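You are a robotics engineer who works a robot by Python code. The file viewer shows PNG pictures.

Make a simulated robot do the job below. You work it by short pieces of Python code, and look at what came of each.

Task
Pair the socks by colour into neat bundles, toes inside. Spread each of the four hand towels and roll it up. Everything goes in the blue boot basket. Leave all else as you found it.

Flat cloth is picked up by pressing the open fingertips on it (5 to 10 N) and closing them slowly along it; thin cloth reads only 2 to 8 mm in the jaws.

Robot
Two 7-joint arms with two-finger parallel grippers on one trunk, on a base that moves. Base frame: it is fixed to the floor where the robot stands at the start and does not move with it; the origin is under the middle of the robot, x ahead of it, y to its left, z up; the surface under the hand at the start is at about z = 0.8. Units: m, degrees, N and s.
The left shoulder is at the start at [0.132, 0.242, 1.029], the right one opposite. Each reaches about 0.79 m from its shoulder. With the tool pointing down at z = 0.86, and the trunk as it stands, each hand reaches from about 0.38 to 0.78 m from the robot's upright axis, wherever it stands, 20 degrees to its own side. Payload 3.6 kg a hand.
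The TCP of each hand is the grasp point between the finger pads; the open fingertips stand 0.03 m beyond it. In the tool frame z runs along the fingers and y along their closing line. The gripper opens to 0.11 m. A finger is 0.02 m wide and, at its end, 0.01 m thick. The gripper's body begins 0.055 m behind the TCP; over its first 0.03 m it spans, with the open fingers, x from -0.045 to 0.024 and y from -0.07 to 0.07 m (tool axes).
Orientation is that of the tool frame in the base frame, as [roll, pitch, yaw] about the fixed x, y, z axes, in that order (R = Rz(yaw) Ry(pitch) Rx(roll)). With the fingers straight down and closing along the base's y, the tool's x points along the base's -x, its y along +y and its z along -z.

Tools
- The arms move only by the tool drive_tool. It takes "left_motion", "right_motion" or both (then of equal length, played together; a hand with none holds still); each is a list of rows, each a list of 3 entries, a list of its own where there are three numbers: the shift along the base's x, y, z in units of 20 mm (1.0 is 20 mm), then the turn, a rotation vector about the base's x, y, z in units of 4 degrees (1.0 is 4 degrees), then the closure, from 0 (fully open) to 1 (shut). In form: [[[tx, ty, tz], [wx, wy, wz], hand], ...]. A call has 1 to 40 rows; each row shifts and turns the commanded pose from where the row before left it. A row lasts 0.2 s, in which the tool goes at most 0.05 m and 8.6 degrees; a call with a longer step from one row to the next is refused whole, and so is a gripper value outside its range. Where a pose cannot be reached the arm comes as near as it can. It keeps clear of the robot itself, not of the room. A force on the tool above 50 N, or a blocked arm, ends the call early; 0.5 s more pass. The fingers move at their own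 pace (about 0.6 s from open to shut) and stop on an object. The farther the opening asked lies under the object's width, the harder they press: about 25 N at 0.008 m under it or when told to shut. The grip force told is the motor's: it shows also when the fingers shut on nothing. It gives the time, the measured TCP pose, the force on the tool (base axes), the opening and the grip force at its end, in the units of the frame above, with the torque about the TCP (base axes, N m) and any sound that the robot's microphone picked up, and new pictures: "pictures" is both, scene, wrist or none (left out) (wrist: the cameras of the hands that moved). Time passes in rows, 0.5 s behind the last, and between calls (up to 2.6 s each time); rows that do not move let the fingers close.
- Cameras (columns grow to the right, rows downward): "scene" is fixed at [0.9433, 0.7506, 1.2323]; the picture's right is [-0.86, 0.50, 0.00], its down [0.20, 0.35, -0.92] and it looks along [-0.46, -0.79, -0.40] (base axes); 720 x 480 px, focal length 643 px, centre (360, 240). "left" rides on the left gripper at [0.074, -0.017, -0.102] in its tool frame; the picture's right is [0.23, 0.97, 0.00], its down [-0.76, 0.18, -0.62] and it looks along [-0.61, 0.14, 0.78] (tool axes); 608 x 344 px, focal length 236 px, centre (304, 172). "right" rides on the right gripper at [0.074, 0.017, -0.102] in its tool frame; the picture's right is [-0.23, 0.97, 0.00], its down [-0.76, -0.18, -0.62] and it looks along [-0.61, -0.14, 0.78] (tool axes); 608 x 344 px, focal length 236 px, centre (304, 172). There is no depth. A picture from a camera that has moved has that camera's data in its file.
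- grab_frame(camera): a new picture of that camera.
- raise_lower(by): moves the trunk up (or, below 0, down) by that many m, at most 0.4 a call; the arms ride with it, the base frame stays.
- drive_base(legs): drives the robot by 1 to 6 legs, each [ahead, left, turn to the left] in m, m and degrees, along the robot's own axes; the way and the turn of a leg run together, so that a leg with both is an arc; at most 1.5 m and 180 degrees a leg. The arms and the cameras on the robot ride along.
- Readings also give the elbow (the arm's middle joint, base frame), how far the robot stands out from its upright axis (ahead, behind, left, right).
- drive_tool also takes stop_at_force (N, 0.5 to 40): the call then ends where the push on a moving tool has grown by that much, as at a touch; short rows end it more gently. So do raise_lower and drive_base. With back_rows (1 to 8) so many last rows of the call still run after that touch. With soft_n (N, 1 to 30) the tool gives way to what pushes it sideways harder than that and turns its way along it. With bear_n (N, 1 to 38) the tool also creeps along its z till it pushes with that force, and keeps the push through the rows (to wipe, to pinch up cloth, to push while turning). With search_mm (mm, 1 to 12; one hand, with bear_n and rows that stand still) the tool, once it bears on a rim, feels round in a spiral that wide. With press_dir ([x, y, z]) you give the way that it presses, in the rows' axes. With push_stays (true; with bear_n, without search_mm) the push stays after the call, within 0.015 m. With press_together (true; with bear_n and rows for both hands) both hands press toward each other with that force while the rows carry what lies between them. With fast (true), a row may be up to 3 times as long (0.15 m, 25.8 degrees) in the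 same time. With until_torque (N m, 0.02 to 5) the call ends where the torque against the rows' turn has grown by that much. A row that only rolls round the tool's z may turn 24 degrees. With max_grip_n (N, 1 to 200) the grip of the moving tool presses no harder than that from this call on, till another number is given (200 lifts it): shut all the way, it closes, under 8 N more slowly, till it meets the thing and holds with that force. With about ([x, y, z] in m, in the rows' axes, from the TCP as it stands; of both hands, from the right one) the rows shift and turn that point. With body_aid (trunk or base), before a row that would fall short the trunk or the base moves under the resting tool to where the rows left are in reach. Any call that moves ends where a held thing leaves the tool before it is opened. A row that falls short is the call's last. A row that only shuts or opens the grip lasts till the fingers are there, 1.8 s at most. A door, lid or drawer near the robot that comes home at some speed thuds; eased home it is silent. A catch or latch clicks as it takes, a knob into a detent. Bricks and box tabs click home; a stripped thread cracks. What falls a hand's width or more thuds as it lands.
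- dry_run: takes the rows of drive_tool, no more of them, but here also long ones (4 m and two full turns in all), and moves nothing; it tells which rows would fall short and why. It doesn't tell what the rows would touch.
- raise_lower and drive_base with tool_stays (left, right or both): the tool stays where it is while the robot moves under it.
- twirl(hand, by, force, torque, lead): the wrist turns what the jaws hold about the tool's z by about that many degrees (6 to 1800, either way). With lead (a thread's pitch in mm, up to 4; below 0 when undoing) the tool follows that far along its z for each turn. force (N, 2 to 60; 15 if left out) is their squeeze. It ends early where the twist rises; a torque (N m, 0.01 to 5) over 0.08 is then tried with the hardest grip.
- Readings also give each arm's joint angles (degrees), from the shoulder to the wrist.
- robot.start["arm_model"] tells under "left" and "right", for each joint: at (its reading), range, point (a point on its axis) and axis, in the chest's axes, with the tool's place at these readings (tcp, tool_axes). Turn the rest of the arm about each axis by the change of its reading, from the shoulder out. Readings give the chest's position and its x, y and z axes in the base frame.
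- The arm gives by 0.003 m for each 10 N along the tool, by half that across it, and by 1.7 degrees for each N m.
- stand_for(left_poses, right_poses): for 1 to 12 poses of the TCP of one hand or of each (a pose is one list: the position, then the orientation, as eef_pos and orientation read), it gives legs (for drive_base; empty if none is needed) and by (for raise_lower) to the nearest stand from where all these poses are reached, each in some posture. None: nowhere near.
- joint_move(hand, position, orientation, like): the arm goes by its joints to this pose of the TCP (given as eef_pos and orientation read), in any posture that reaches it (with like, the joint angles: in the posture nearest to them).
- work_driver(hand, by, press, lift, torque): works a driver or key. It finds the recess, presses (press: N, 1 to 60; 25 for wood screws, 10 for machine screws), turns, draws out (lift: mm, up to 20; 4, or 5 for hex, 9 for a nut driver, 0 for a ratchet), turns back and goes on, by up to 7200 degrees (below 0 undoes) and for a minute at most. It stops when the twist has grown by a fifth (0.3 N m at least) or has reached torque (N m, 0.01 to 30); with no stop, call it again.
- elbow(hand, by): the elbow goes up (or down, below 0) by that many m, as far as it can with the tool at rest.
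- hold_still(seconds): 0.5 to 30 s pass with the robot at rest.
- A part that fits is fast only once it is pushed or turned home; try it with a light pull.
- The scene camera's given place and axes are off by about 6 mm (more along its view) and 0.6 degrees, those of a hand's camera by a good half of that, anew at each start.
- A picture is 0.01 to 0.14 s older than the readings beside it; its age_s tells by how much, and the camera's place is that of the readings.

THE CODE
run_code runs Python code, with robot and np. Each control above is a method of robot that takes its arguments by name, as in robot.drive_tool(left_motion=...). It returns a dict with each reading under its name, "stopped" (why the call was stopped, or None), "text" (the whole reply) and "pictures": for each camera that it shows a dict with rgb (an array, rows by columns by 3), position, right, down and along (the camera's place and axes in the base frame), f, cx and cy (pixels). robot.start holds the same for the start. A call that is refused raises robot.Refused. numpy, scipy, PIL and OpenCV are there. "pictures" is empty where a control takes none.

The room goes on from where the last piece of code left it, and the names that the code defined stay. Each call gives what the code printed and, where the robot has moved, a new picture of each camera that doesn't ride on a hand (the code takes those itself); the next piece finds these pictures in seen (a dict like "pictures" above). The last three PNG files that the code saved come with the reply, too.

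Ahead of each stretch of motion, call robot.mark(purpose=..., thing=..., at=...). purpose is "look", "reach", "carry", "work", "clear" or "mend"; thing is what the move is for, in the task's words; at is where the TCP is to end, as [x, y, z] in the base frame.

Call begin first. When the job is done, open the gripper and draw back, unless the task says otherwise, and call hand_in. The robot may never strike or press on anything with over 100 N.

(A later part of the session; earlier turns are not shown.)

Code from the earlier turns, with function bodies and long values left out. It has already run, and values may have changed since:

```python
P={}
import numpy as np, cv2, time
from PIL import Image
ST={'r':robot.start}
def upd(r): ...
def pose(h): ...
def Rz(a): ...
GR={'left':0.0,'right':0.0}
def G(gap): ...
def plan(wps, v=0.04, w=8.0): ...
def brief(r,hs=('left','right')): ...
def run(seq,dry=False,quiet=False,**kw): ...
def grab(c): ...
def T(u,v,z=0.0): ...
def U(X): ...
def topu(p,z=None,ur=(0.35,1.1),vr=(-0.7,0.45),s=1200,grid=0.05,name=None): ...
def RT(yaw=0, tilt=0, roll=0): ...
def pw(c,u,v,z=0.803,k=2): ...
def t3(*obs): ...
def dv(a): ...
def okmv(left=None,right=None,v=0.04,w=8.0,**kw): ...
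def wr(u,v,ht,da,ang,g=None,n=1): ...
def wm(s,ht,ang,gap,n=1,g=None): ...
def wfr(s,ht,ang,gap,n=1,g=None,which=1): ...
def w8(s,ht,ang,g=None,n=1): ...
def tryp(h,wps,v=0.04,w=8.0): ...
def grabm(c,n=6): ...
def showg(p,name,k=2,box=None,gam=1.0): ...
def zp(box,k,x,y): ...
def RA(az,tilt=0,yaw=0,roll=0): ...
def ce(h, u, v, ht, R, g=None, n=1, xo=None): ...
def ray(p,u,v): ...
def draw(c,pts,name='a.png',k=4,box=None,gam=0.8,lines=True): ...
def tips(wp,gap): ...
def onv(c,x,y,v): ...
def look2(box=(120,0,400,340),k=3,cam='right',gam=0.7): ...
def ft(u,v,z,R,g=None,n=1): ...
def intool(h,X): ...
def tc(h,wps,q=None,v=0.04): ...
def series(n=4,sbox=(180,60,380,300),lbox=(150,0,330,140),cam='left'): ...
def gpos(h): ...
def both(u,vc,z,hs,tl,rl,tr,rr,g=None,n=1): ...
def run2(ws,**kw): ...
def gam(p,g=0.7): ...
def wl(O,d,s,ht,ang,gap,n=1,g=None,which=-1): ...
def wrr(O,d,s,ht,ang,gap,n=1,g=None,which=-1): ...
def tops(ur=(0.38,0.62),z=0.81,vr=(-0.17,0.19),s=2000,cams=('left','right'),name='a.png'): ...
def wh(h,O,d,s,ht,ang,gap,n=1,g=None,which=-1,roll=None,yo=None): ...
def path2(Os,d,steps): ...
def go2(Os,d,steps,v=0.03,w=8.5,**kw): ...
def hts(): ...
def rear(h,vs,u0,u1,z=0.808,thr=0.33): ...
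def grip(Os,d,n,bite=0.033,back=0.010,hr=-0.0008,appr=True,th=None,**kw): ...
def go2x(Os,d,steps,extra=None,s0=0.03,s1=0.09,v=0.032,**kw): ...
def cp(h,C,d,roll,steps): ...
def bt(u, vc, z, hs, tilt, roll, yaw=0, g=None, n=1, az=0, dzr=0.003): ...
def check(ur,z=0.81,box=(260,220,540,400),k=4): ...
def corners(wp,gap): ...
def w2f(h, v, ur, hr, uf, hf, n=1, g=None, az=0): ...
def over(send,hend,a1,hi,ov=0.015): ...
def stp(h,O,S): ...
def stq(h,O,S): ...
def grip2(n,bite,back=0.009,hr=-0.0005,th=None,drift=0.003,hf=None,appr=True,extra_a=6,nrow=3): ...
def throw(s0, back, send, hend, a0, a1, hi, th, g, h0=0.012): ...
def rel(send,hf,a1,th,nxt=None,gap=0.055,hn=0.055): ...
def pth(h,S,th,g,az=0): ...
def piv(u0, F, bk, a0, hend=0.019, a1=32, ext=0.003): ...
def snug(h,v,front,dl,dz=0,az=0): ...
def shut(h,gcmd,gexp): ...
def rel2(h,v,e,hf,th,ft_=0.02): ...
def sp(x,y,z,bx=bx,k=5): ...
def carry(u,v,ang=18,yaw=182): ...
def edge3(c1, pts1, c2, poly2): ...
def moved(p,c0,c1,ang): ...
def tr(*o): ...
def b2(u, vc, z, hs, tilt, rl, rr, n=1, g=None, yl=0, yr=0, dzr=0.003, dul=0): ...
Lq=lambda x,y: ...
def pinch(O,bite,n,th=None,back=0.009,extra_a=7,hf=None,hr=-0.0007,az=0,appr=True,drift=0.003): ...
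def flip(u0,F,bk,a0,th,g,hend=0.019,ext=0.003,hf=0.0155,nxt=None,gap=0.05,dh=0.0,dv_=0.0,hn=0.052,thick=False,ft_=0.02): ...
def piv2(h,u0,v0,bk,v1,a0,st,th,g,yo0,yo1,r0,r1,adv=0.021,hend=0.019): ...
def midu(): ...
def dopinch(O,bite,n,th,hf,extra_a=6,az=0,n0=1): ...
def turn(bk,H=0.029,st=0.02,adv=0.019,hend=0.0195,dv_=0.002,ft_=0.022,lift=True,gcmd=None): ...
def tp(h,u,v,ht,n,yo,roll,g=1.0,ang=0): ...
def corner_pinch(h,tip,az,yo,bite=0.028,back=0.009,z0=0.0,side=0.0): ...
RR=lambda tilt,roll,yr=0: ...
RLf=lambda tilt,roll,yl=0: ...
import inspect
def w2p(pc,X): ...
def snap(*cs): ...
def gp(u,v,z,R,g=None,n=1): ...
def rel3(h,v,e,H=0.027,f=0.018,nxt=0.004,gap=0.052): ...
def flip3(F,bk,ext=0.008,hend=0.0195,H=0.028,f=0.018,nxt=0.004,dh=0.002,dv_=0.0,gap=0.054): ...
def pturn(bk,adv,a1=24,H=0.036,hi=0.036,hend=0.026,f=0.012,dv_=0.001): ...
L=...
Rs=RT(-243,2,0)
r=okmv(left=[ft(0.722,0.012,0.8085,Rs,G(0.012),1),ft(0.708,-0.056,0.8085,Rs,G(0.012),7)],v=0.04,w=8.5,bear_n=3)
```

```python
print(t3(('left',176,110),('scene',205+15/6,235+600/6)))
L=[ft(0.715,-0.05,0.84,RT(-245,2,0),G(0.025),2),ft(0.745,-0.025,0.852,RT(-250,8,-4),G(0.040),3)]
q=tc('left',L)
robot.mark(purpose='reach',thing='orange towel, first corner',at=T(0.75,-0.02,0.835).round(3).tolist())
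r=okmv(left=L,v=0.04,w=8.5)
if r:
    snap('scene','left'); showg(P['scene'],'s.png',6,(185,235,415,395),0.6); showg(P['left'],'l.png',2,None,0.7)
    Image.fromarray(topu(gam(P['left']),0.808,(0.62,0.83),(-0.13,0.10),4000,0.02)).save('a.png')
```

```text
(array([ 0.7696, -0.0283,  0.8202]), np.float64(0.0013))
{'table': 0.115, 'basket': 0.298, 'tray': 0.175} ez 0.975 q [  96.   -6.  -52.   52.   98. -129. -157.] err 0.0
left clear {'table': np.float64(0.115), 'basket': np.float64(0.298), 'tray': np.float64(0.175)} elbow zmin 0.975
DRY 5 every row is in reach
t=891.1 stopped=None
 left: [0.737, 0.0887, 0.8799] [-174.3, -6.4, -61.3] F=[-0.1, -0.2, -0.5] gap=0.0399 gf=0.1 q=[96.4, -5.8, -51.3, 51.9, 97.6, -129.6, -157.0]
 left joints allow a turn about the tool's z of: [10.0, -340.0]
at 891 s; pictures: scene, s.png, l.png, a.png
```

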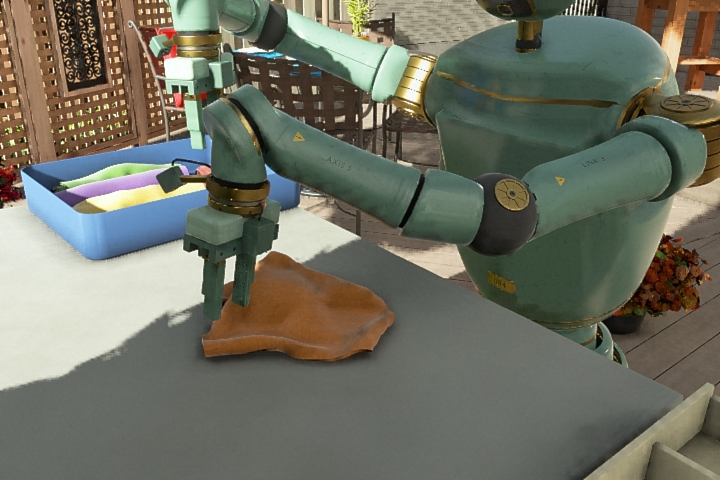

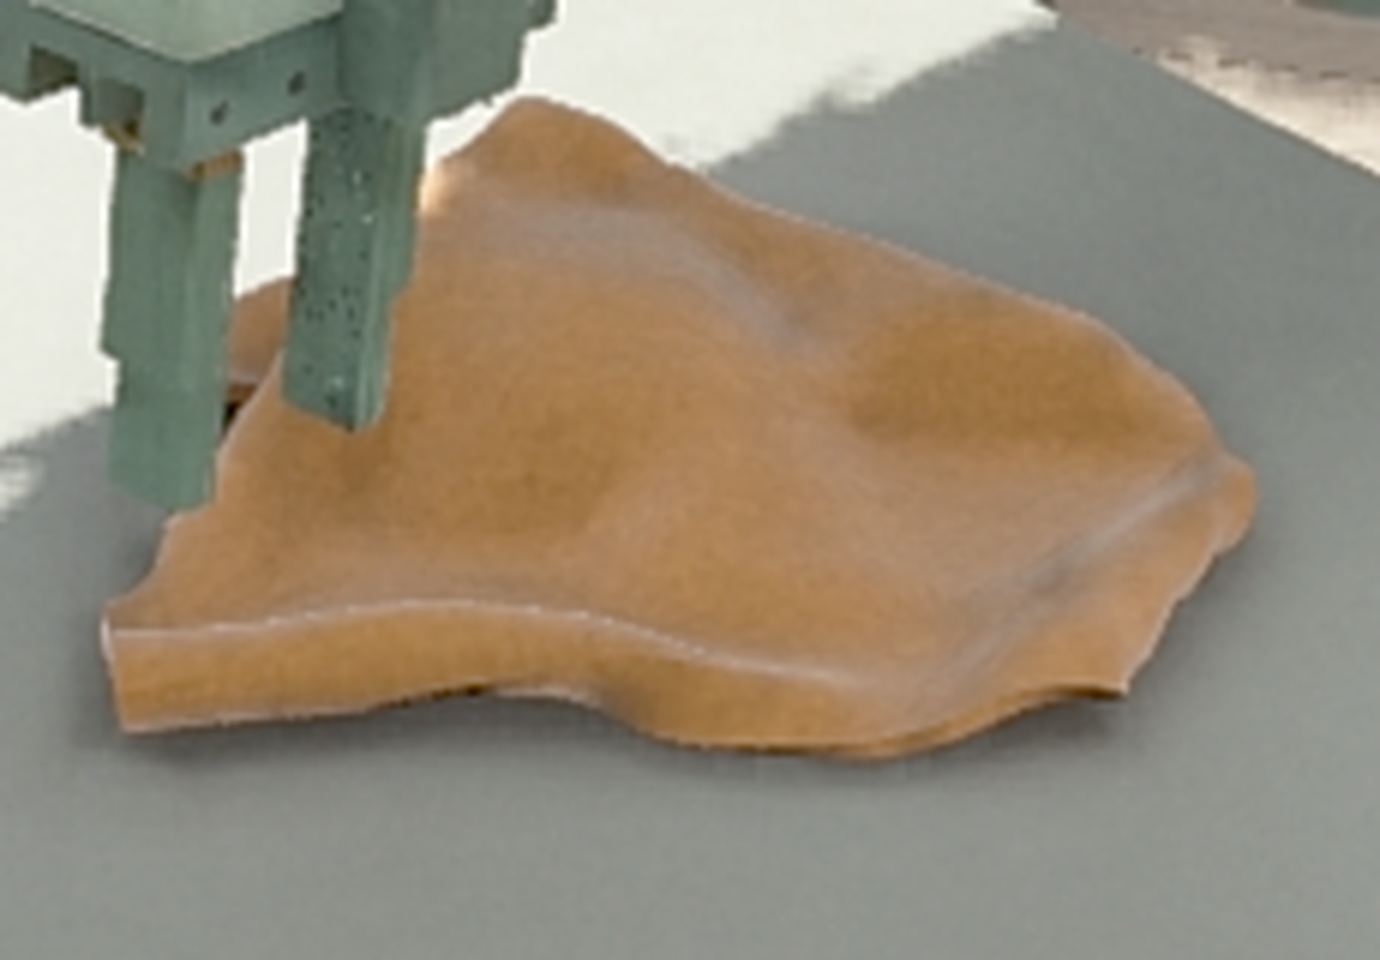

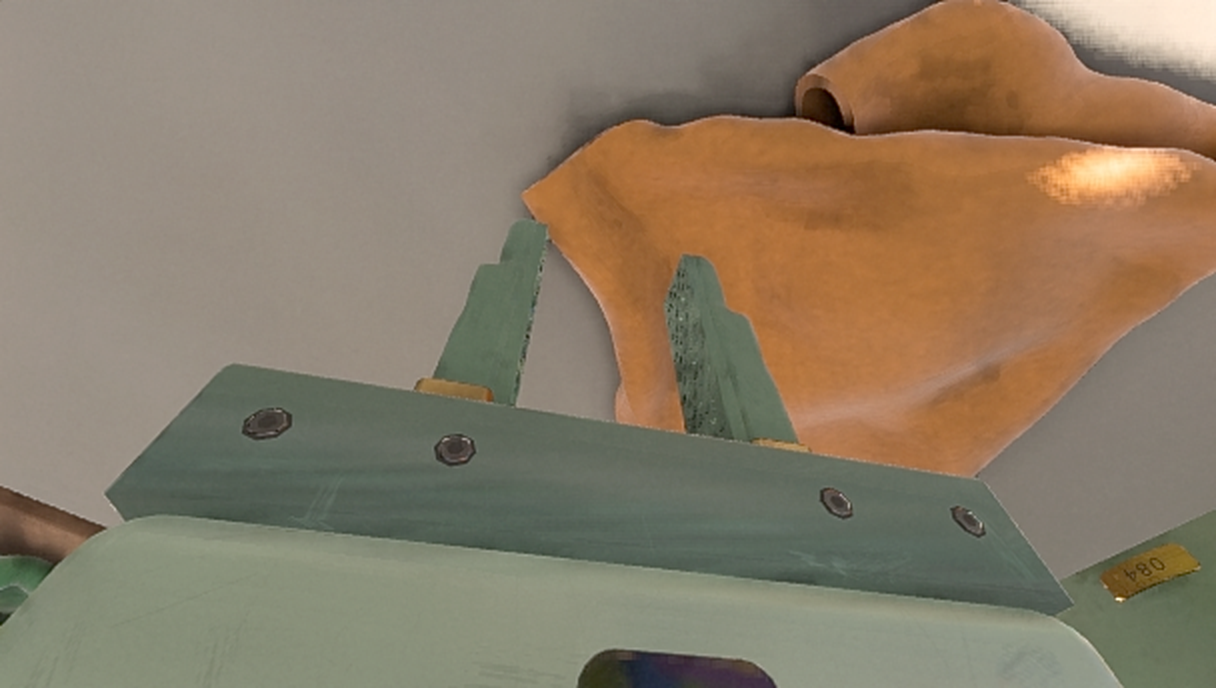

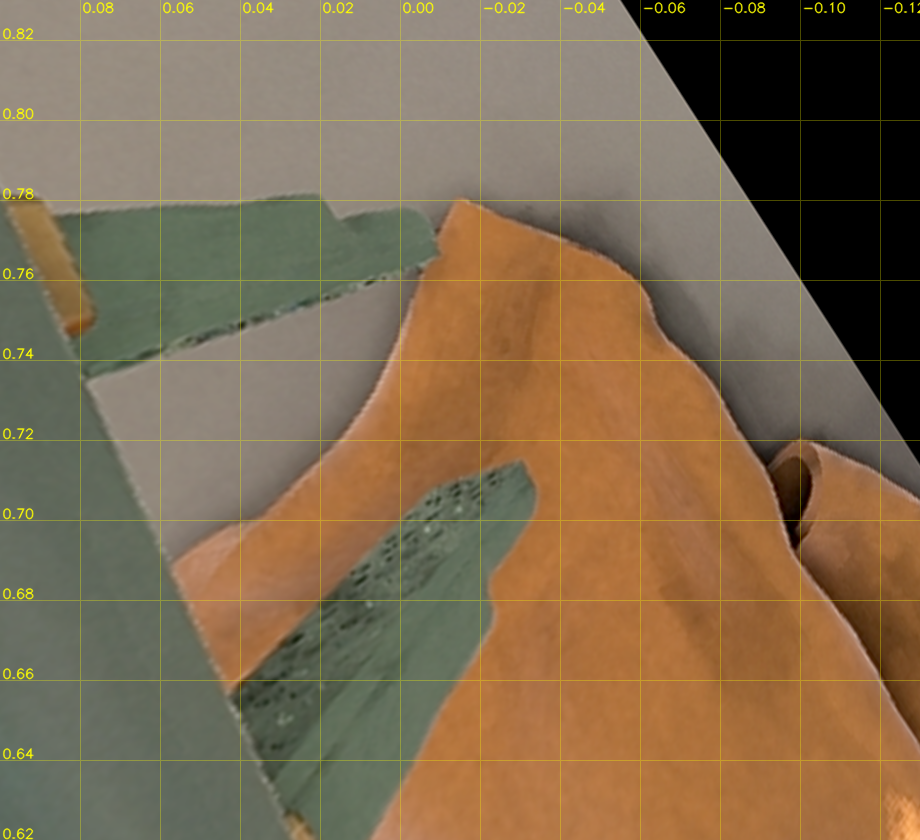

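```python
for z in (0.804,0.81,0.816): print(pw('scene',185+1128/6,235+688/6,z,k=1).round(3),pw('scene',185+870/6,235+748/6,z,k=1).round(3),pw('scene',185+1215/6,235+555/6,z,k=1).round(3))
L=[ft(0.715,0.03,0.91,RT(-205,4,-2),G(0.04),5),ft(0.66,0.11,0.925,RT(-140,0,0),G(0.04),8),ft(0.615,0.14,0.905,RT(-70,0,0),G(0.04),8),ft(0.605,0.125,0.875,RT(0,3,0),G(0.04),8)]
RF=lambda az,roll,ang=0: Rz(az)*RT(-90,-ang,roll)
Rr=[ft(0.635,-0.27,0.975,RT(119,0,2),G(0.04),5),ft(0.68,-0.20,0.95,RT(117,3,4),G(0.04),8),ft(0.735,-0.09,0.91,RF(204,-10,3),G(0.04),8),ft(0.757,-0.035,0.862,RF(204,-12,3),G(0.04),8)]
print(U(Rr[-1][1].apply([0,0,1])))
tc('left',L); tc('right',Rr)
robot.mark(purpose='reach',thing='orange towel, both corners of a short edge',at=T(0.61,0.09,0.835).round(3).tolist())
r=okmv(left=L,right=Rr,v=0.04,w=8.5)
if r:
    snap('scene','left','right'); showg(P['scene'],'s.png',6,(185,235,415,395),0.6); showg(P['left'],'l.png',2,None,0.7); showg(P['right'],'r.png',2,None,0.7)
```

```text
[0.617 0.102 0.804] [0.67  0.087 0.804] [0.569 0.075 0.804]
[0.623 0.109 0.81 ] [0.675 0.094 0.81 ] [0.576 0.082 0.81 ]
[0.629 0.116 0.816] [0.681 0.101 0.816] [0.583 0.089 0.816]
[-0.03663813  0.21096343 -0.97680708]
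{'table': 0.122, 'basket': 0.36, 'tray': 0.15} ez 0.982 q [ 138.   32. -114.  106.  135.  -90.   93.] err 0.0
{'table': 0.185, 'basket': 0.144, 'tray': 0.454} ez 1.057 q [ 114.   -1.  -93.   35. -107.  107.   68.] err 0.0
left clear {'table': np.float64(0.122), 'basket': np.float64(0.36), 'tray': np.float64(0.15)} elbow zmin 0.982
right clear {'table': np.float64(0.185), 'basket': np.float64(0.144), 'tray': np.float64(0.454)} elbow zmin 1.057
DRY 32 every row is in reach
t=897.9 stopped=None
 left: [0.5789, 0.2138, 0.9065] [180.0, 2.8, -171.3] F=[-0.3, -0.2, -0.3] gap=0.0399 gf=0.0 q=[139.2, 31.8, -115.6, 105.9, 136.5, -89.0, 92.7]
 right: [0.7564, 0.0722, 0.8913] [-177.0, 12.1, -57.5] F=[-0.4, -0.1, 0.1] gap=0.0395 gf=0.1 q=[114.6, -0.1, -92.3, 35.6, -107.3, 106.8, 68.0]
 left joints allow a turn about the tool's z of: [310.0, -100.0] | right joints allow a turn about the tool's z of: [100.0, -240.0]
at 898 s; pictures: scene, s.png, l.png, r.png
```

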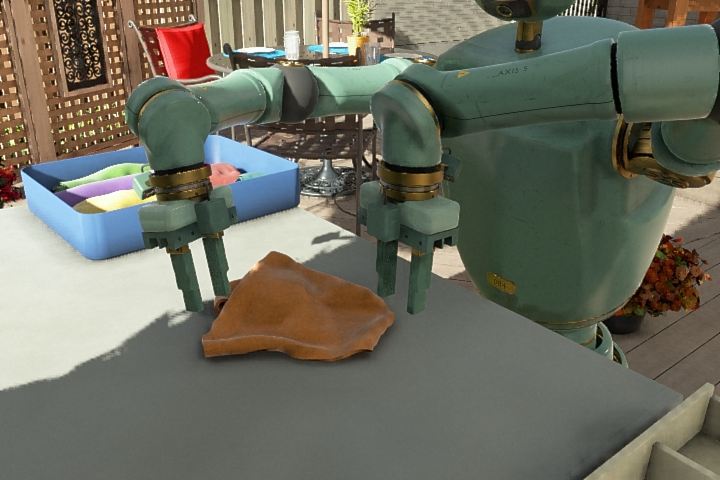

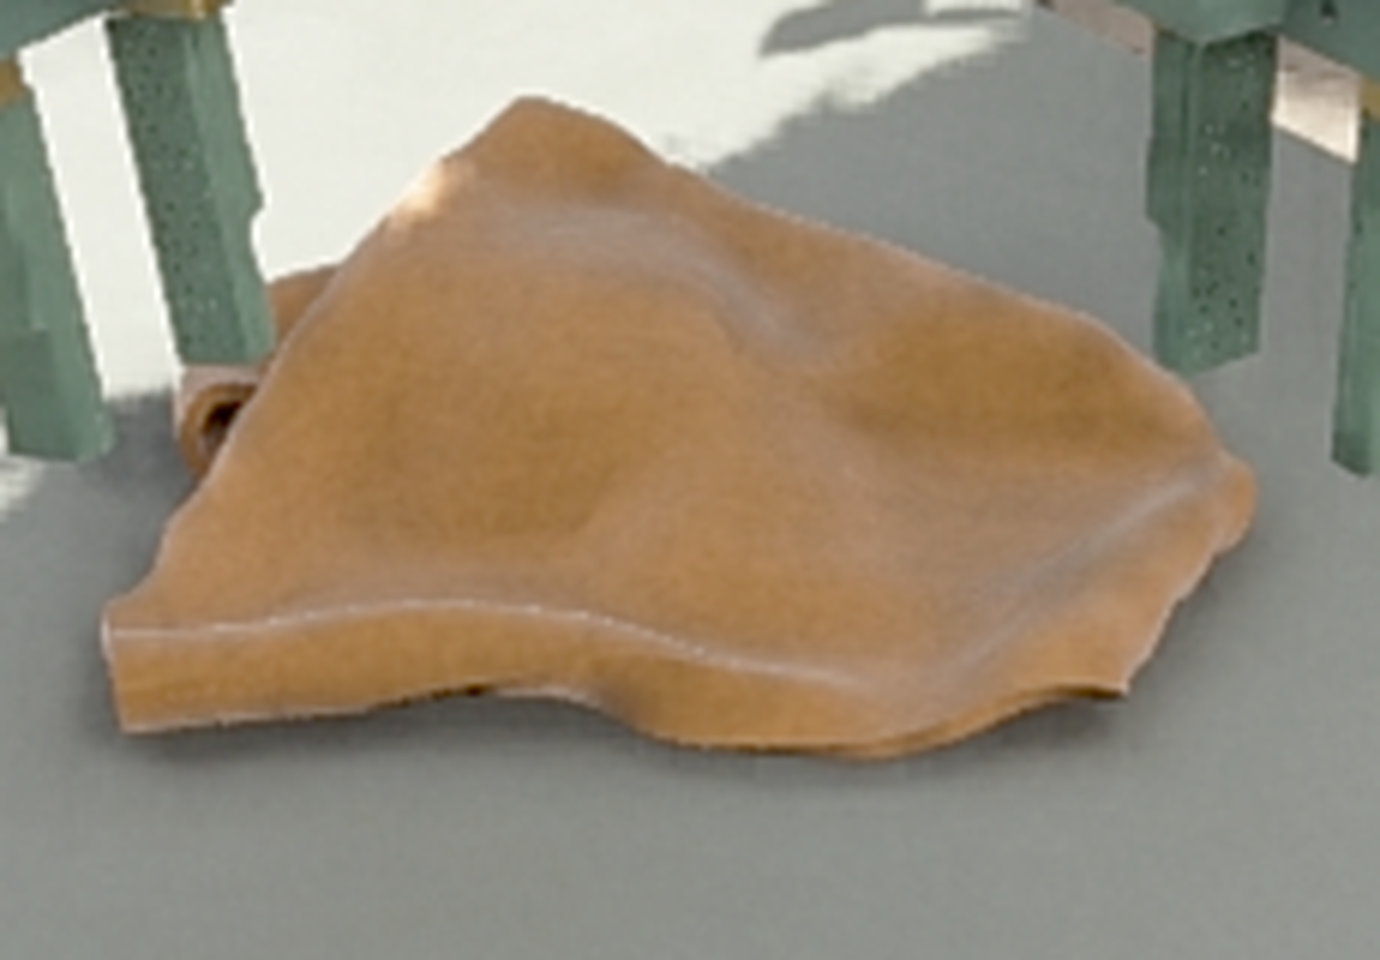

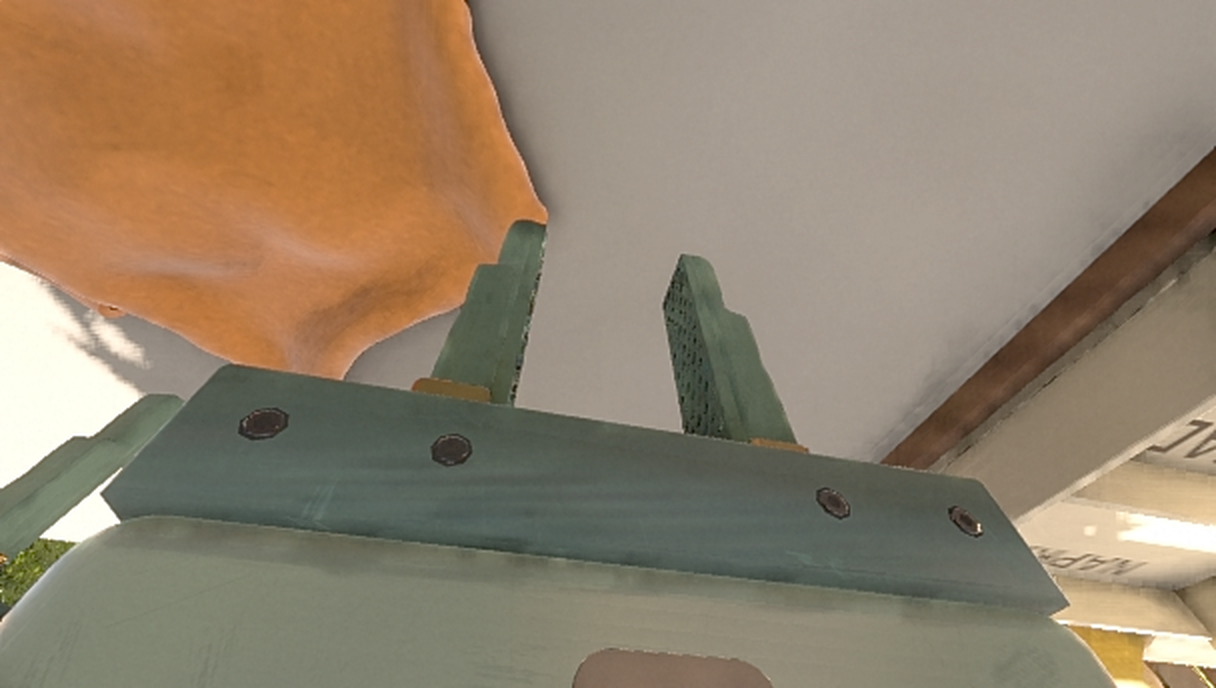

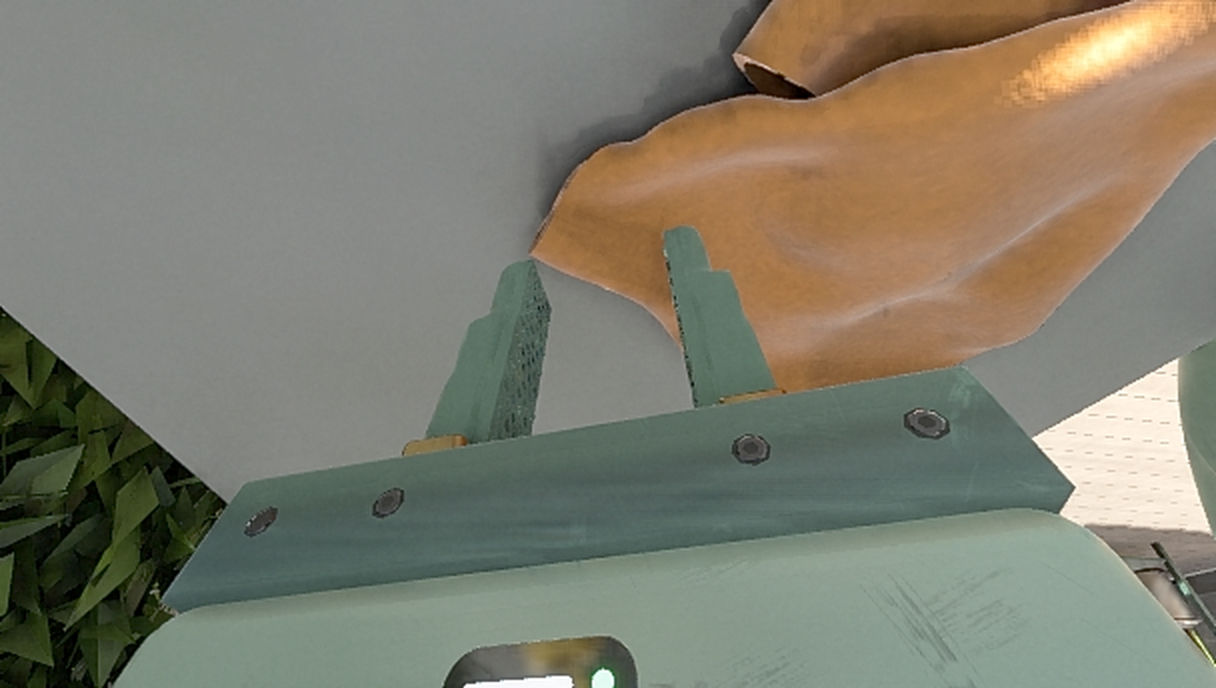

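```python
P['left']=grabm('left',3); P['right']=grabm('right',3); P['scene']=grabm('scene',3)
tops((0.52,0.82),0.808,(-0.10,0.15),3200)
print('near',t3(('left',273.5,109),('scene',185+1128/6,235+688/6)))
print('far',t3(('right',265,127.5),('scene',185+120/6,235+700/6)))
showg(P['left'],'l.png',8,(190,0,300,170),0.6); showg(P['scene'],'s.png',14,(315,300,405,370),0.5)
```

```text
near (array([0.6246, 0.1069, 0.8108]), np.float64(0.0029))
far (array([ 7.836e-01, -2.000e-04,  8.178e-01]), np.float64(0.002))
at 898 s; pictures: a.png, l.png, s.png
```

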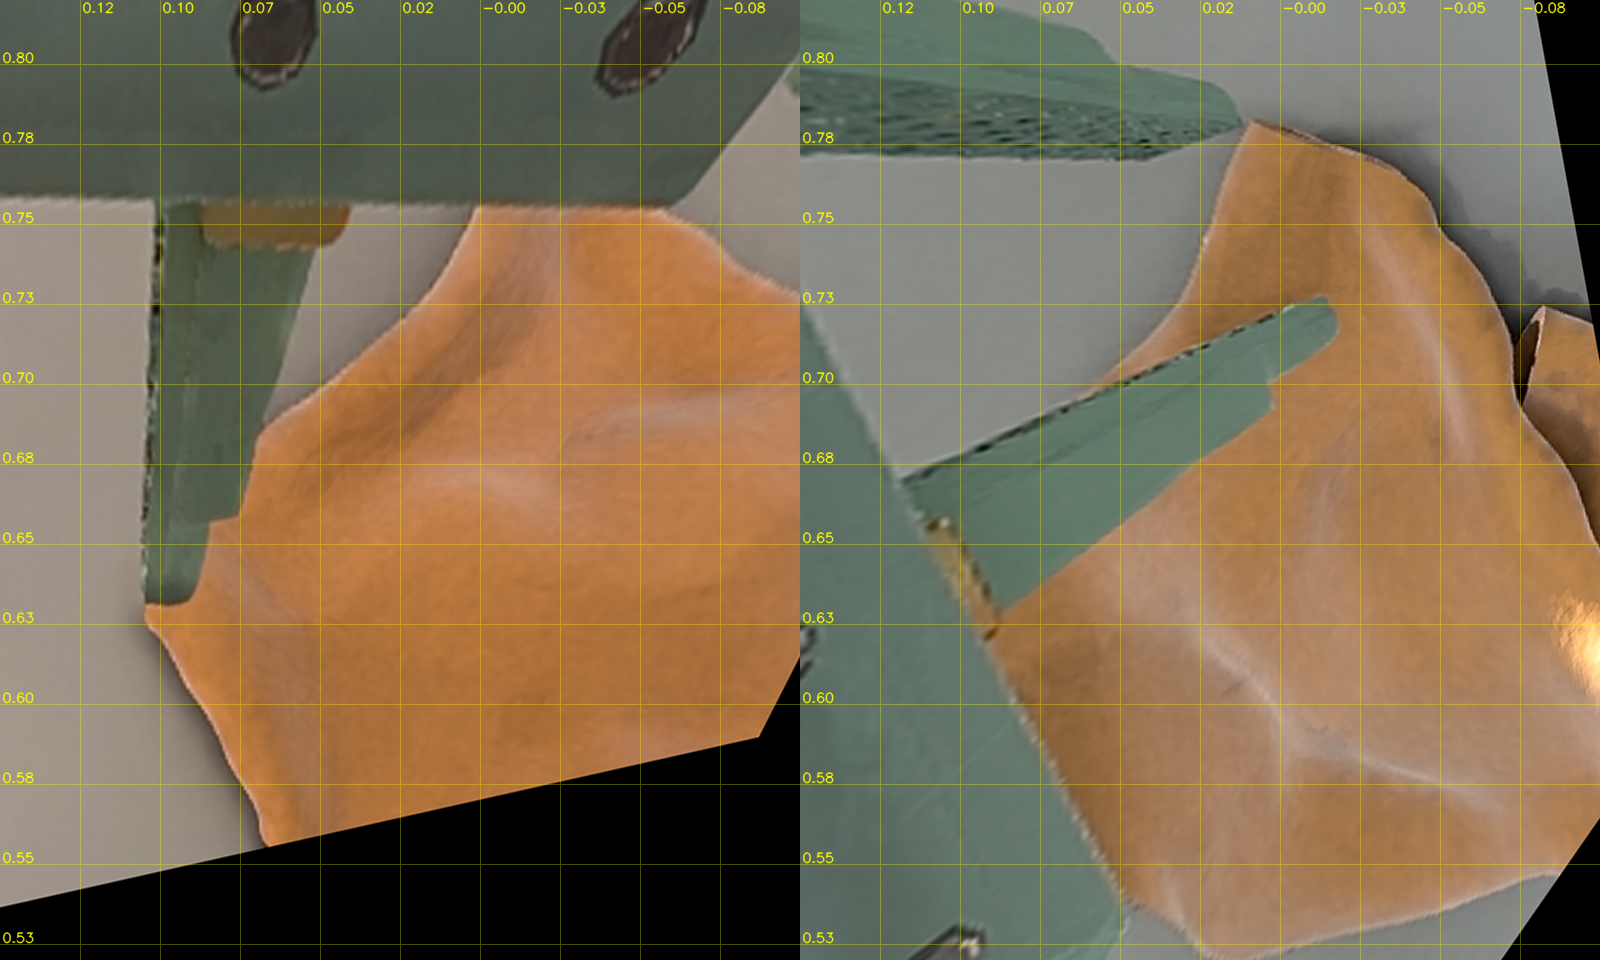

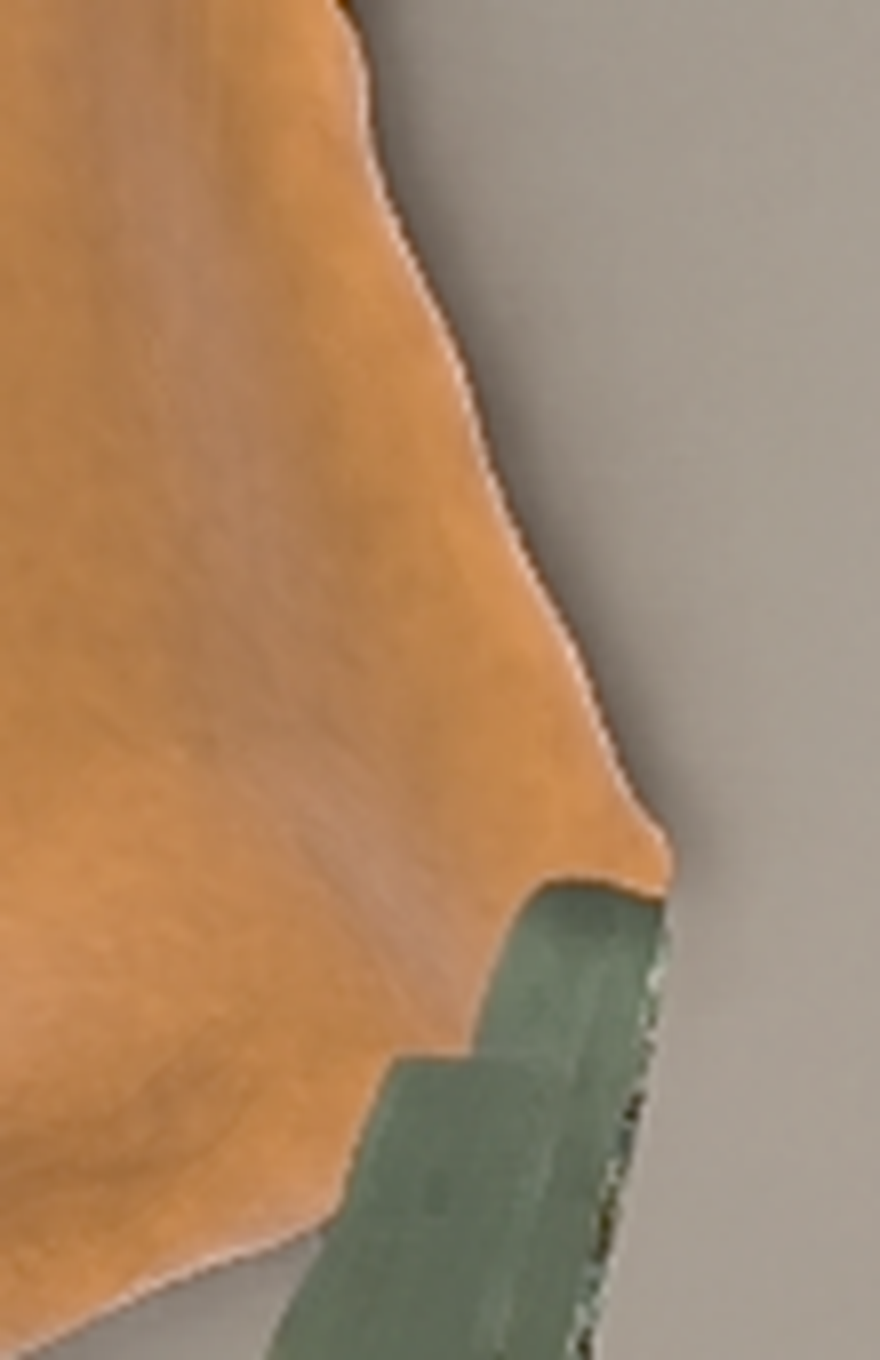

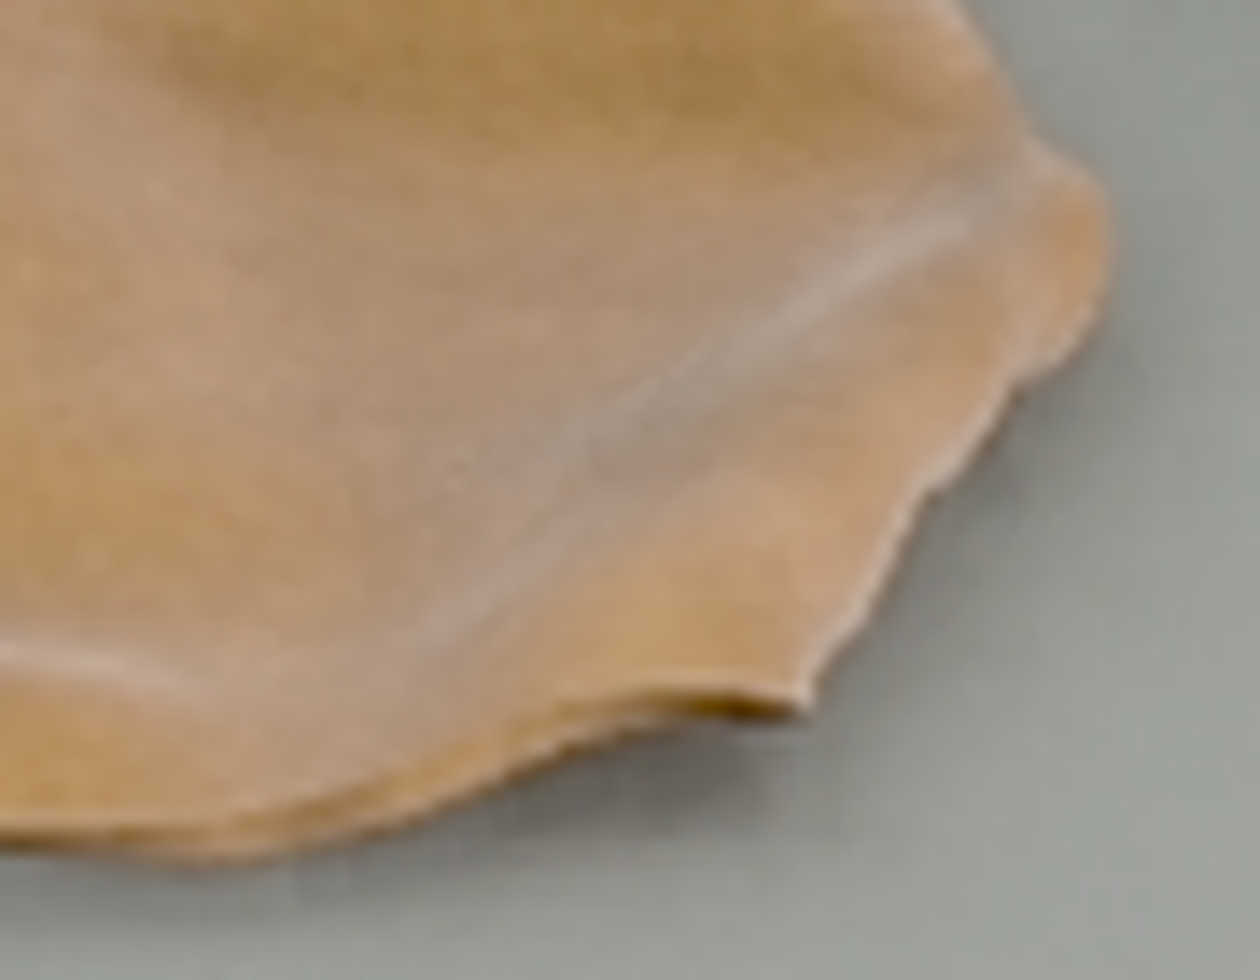

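```python
def cp2(h,tip,az,yo,bite=0.027,back=0.010,roll=0,a=(-3,-5,-7),z0=0.0):
    d=dv(az); O=np.array(tip); gap=bite+back
    f=lambda s,ht,a,g,n,gc=None: wh(h,O,d,s,ht+z0,a,g,n,gc,1,roll=roll,yo=yo)
    A=[f(bite,0.028,a[0],gap,2),f(bite,0.005,a[0],gap,3)]
    B=[f(bite,0.005,a[0],gap,4),f(bite-0.001,0.005,a[1],gap*0.55,4),f(bite-0.002,0.005,a[2],0.010,4),f(bite-0.002,0.005,a[2],0.006,2,1.0)]
    return A,B
for roll,a in ((-16,(7,6,5)),(-19,(9,8,7))):
    A,B=cp2('right',(0.783,0.004),207,-90,roll=roll,a=a)
    print(U(A[1][1].apply([0,0,1])).round(2)); tc('right',A+B); run(plan({'right':A+B},0.04,8.0),dry=True)
```

```text
[-0.02  0.3  -0.95]
{'table': 0.162, 'basket': 0.157, 'tray': 0.42} ez 1.022 q [ 108.  -17.  -96.    3. -101.  105.   50.] err 0.0027
DRY 19 every row is in reach
[-0.01  0.36 -0.93]
{'table': 0.159, 'basket': 0.143, 'tray': 0.431} ez 1.019 q [ 107.   -2.  -87.   31. -104.   98.   66.] err 0.0
DRY 19 every row is in reach
at 898 s; pictures: scene
```

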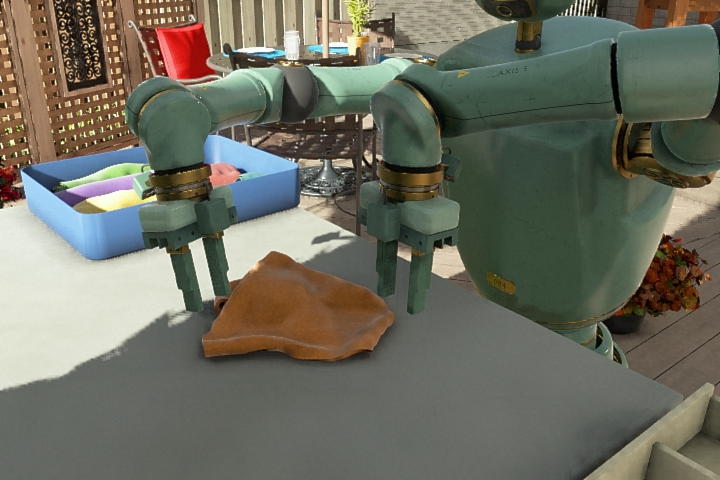

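```python
robot.mark(purpose='reach',thing='orange towel, first corner',at=B[-1][0].round(3).tolist())
r=okmv(right=A,v=0.04,w=8.5)
P['right']=grab('right'); showg(P['right'],'r0.png',4,(200,40,420,220),0.7)
r=okmv(right=B,v=0.04,w=8.5,bear_n=5)
snap('scene','right'); showg(P['scene'],'s.png',8,(165,280,325,380),0.6); showg(P['right'],'r.png',4,(200,40,420,220),0.7)
```

```text
right clear {'table': np.float64(0.16), 'basket': np.float64(0.151), 'tray': np.float64(0.431)} elbow zmin 1.021
DRY 5 every row is in reach
t=899.2 stopped=None
 right: [0.7679, 0.1056, 0.8442] [-171.0, 19.3, -54.6] F=[-0.1, 0.5, 3.2] gap=0.0363 gf=0.0 q=[107.6, -5.3, -87.0, 25.0, -103.7, 96.4, 63.8]
 right joints allow a turn about the tool's z of: [120.0, -230.0]
right clear {'table': np.float64(0.159), 'basket': np.float64(0.143), 'tray': np.float64(0.431)} elbow zmin 1.02
DRY 14 every row is in reach
t=902.3 stopped=None
 right: [0.7585, 0.0985, 0.8416] [-172.8, 18.8, -54.2] F=[0.1, 0.7, 6.0] gap=0.0059 gf=2.5 q=[107.5, -2.1, -87.8, 31.6, -104.1, 97.3, 66.3]
 right joints allow a turn about the tool's z of: [110.0, -240.0]
at 902 s; pictures: scene, r0.png, s.png, r.png
```

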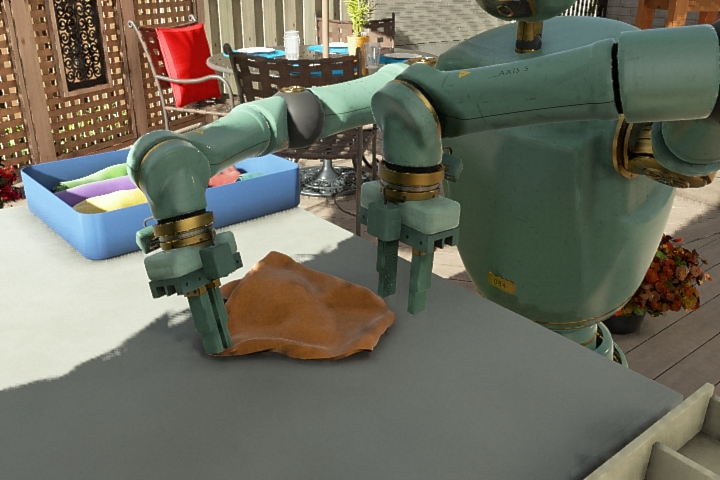

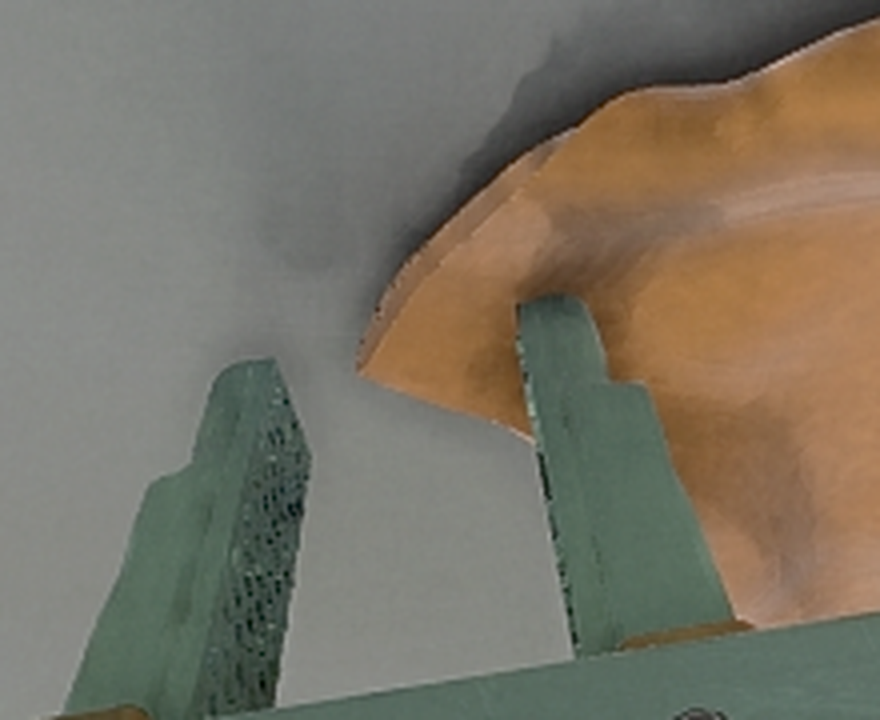

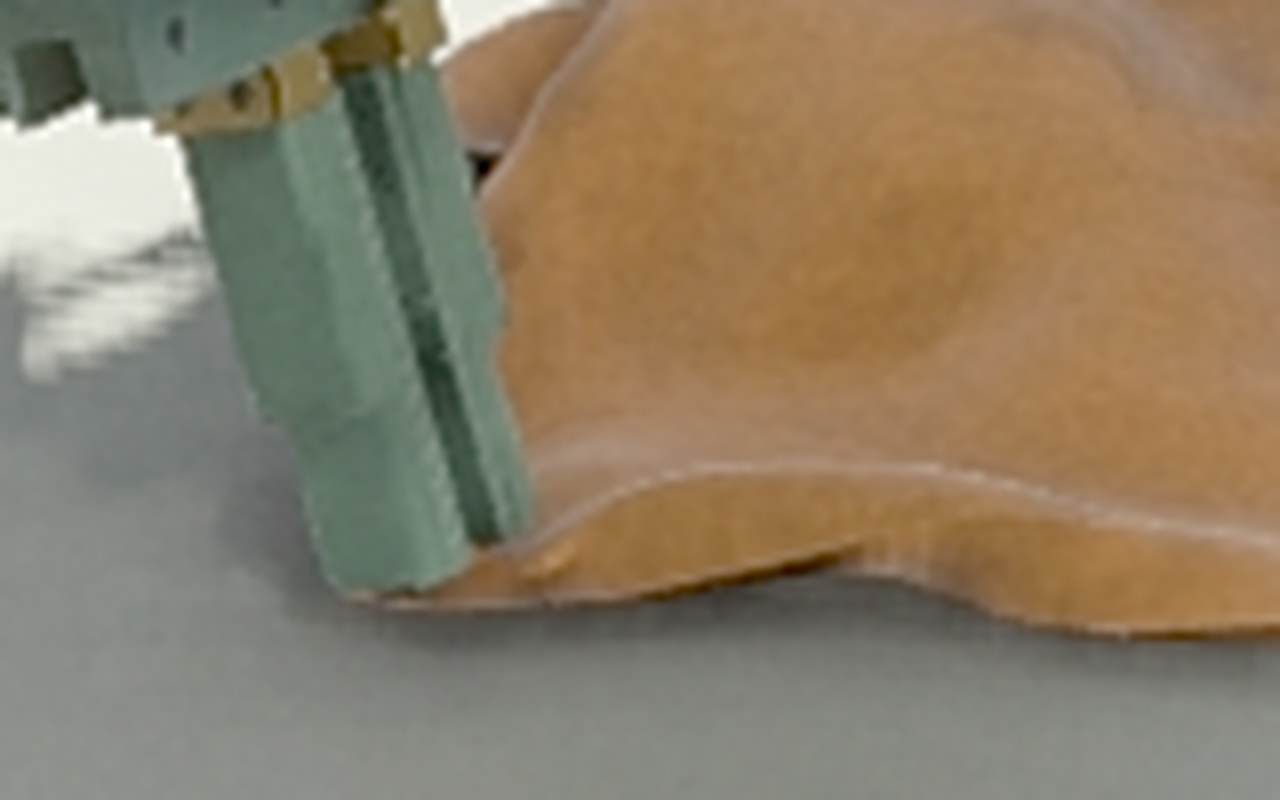

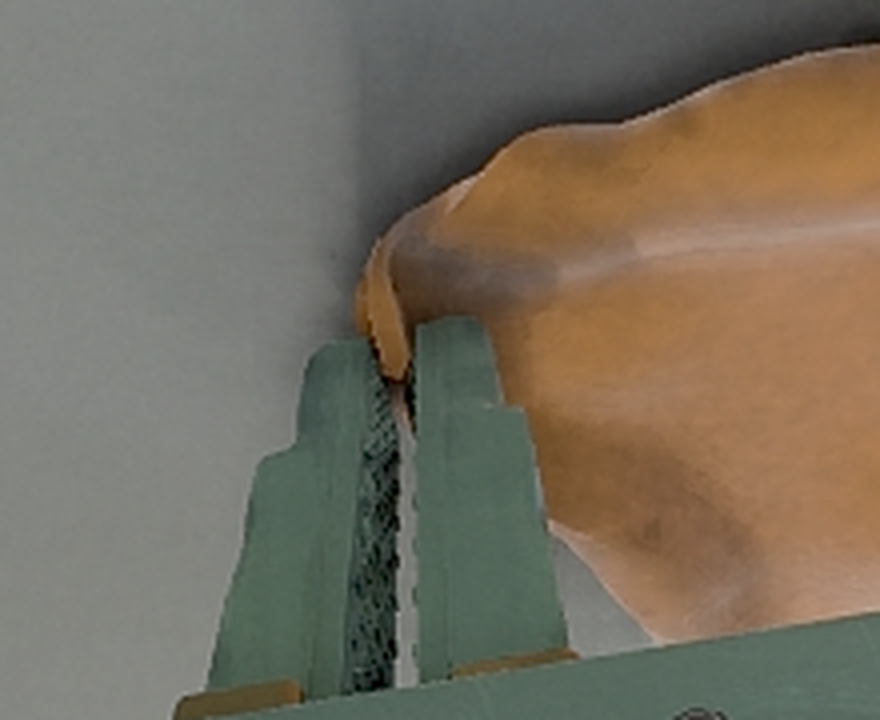

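```python
p,R=pose('right')[:2]
r=okmv(right=[(p,R,1.0,3)],v=0.04,w=8.5)
snap('right'); showg(P['right'],'r.png',6,(240,70,380,200),0.7)
```

```text
right clear {'table': np.float64(0.16), 'basket': np.float64(0.143), 'tray': np.float64(0.433)} elbow zmin 1.021
DRY 3 every row is in reach
t=903.0 stopped=None
 right: [0.7585, 0.0986, 0.8416] [-172.8, 18.8, -54.2] F=[0.2, 0.6, 6.3] gap=0.0059 gf=2.8 q=[107.5, -2.1, -87.8, 31.6, -104.1, 97.3, 66.3]
 right joints allow a turn about the tool's z of: [110.0, -240.0]
at 903 s; pictures: scene, r.png
```

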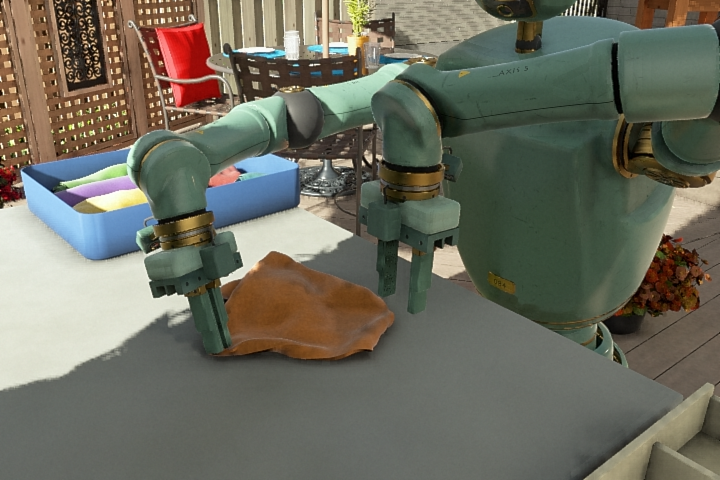

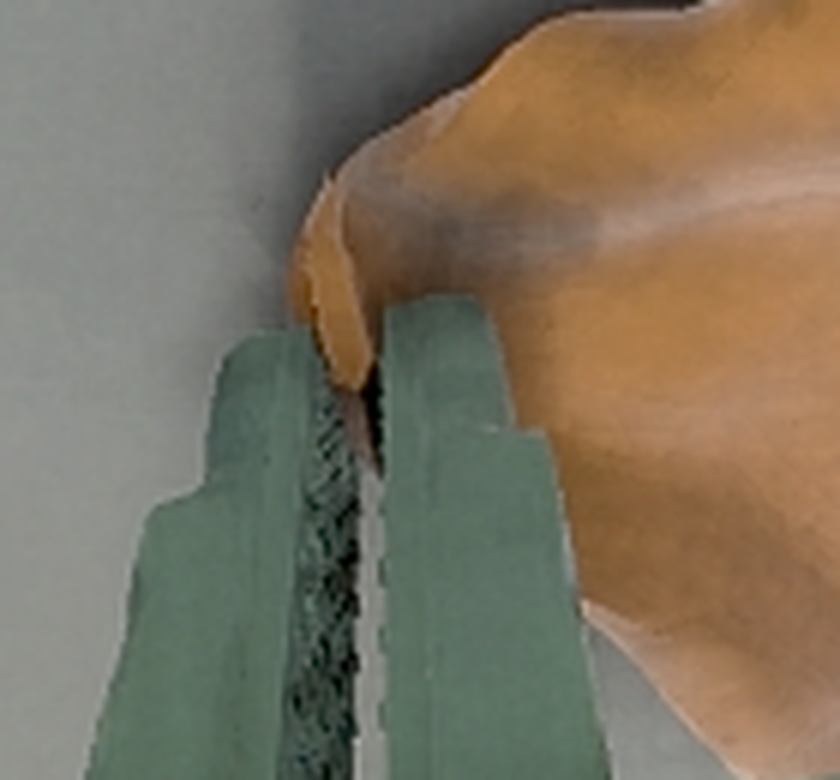

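```python
print(ST['r']['text']); print({k:v for k,v in ST.items() if k!='r'})
s=plan({'right':[(p,R,1.0,3)]},0.04,8.5); print(s['right'])
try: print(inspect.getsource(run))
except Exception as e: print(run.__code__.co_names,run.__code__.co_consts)
```

```text
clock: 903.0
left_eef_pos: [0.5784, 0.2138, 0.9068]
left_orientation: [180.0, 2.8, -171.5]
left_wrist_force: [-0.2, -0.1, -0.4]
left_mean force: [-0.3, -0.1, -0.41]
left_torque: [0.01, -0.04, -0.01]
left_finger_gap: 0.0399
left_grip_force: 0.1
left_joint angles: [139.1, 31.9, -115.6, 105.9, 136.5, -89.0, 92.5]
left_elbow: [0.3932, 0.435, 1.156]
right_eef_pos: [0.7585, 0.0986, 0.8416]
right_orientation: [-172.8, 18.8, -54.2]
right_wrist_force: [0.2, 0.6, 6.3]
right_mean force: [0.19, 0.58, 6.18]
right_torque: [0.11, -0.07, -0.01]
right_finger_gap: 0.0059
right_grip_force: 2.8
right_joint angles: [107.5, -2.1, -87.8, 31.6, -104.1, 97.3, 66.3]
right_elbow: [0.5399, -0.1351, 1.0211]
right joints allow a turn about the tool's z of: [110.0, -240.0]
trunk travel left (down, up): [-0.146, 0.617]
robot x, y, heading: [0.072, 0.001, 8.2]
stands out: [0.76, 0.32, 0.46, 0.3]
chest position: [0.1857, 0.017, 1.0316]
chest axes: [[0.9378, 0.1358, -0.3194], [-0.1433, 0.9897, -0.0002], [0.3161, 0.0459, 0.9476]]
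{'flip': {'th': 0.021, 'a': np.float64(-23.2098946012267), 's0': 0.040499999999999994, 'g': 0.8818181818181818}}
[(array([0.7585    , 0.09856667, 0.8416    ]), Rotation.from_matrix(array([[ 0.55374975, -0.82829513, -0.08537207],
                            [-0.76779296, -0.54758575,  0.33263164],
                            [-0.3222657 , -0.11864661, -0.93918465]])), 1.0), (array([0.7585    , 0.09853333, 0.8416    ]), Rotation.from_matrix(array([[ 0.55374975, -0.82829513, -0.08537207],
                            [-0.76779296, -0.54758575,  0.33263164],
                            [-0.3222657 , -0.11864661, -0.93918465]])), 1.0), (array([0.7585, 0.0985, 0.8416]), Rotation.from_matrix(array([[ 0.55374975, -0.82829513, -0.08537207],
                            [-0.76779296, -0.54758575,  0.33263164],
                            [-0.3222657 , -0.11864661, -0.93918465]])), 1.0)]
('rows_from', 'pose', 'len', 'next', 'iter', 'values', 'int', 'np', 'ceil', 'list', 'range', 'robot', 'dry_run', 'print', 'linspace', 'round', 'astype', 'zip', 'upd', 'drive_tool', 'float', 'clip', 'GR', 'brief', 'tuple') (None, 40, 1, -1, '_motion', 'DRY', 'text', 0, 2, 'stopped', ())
at 903 s; pictures: none, as the robot has not moved
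```

```python
p,R=pose('right')[:2]
r=robot.drive_tool(right_motion=[[[0,0,0],[0,0,0],G(0.0085)]]+[[[0,0,0],[0,0,0],1.0]]*3); upd(r); 
try: brief(r)
except Exception as e: print(r['right_finger_gap'],r['right_grip_force'])
print(GR)
snap('right'); showg(P['right'],'r.png',6,(240,70,380,200),0.7)
```

```text
t=905.1 stopped=None
 left: [0.5787, 0.2138, 0.9067] [180.0, 2.8, -171.5] F=[-0.2, -0.1, -0.4] gap=0.0399 gf=0.0 q=[139.1, 31.9, -115.6, 105.9, 136.5, -89.0, 92.5]
 right: [0.7591, 0.0989, 0.8426] [-172.9, 19.0, -54.3] F=[-0.5, -0.7, 1.8] gap=0.0038 gf=20.9 q=[107.7, -2.5, -87.8, 30.6, -104.0, 97.7, 65.7]
 right joints allow a turn about the tool's z of: [110.0, -240.0]
{'left': 0.6363636363636364, 'right': 1.0}
at 905 s; pictures: scene, r.png
```

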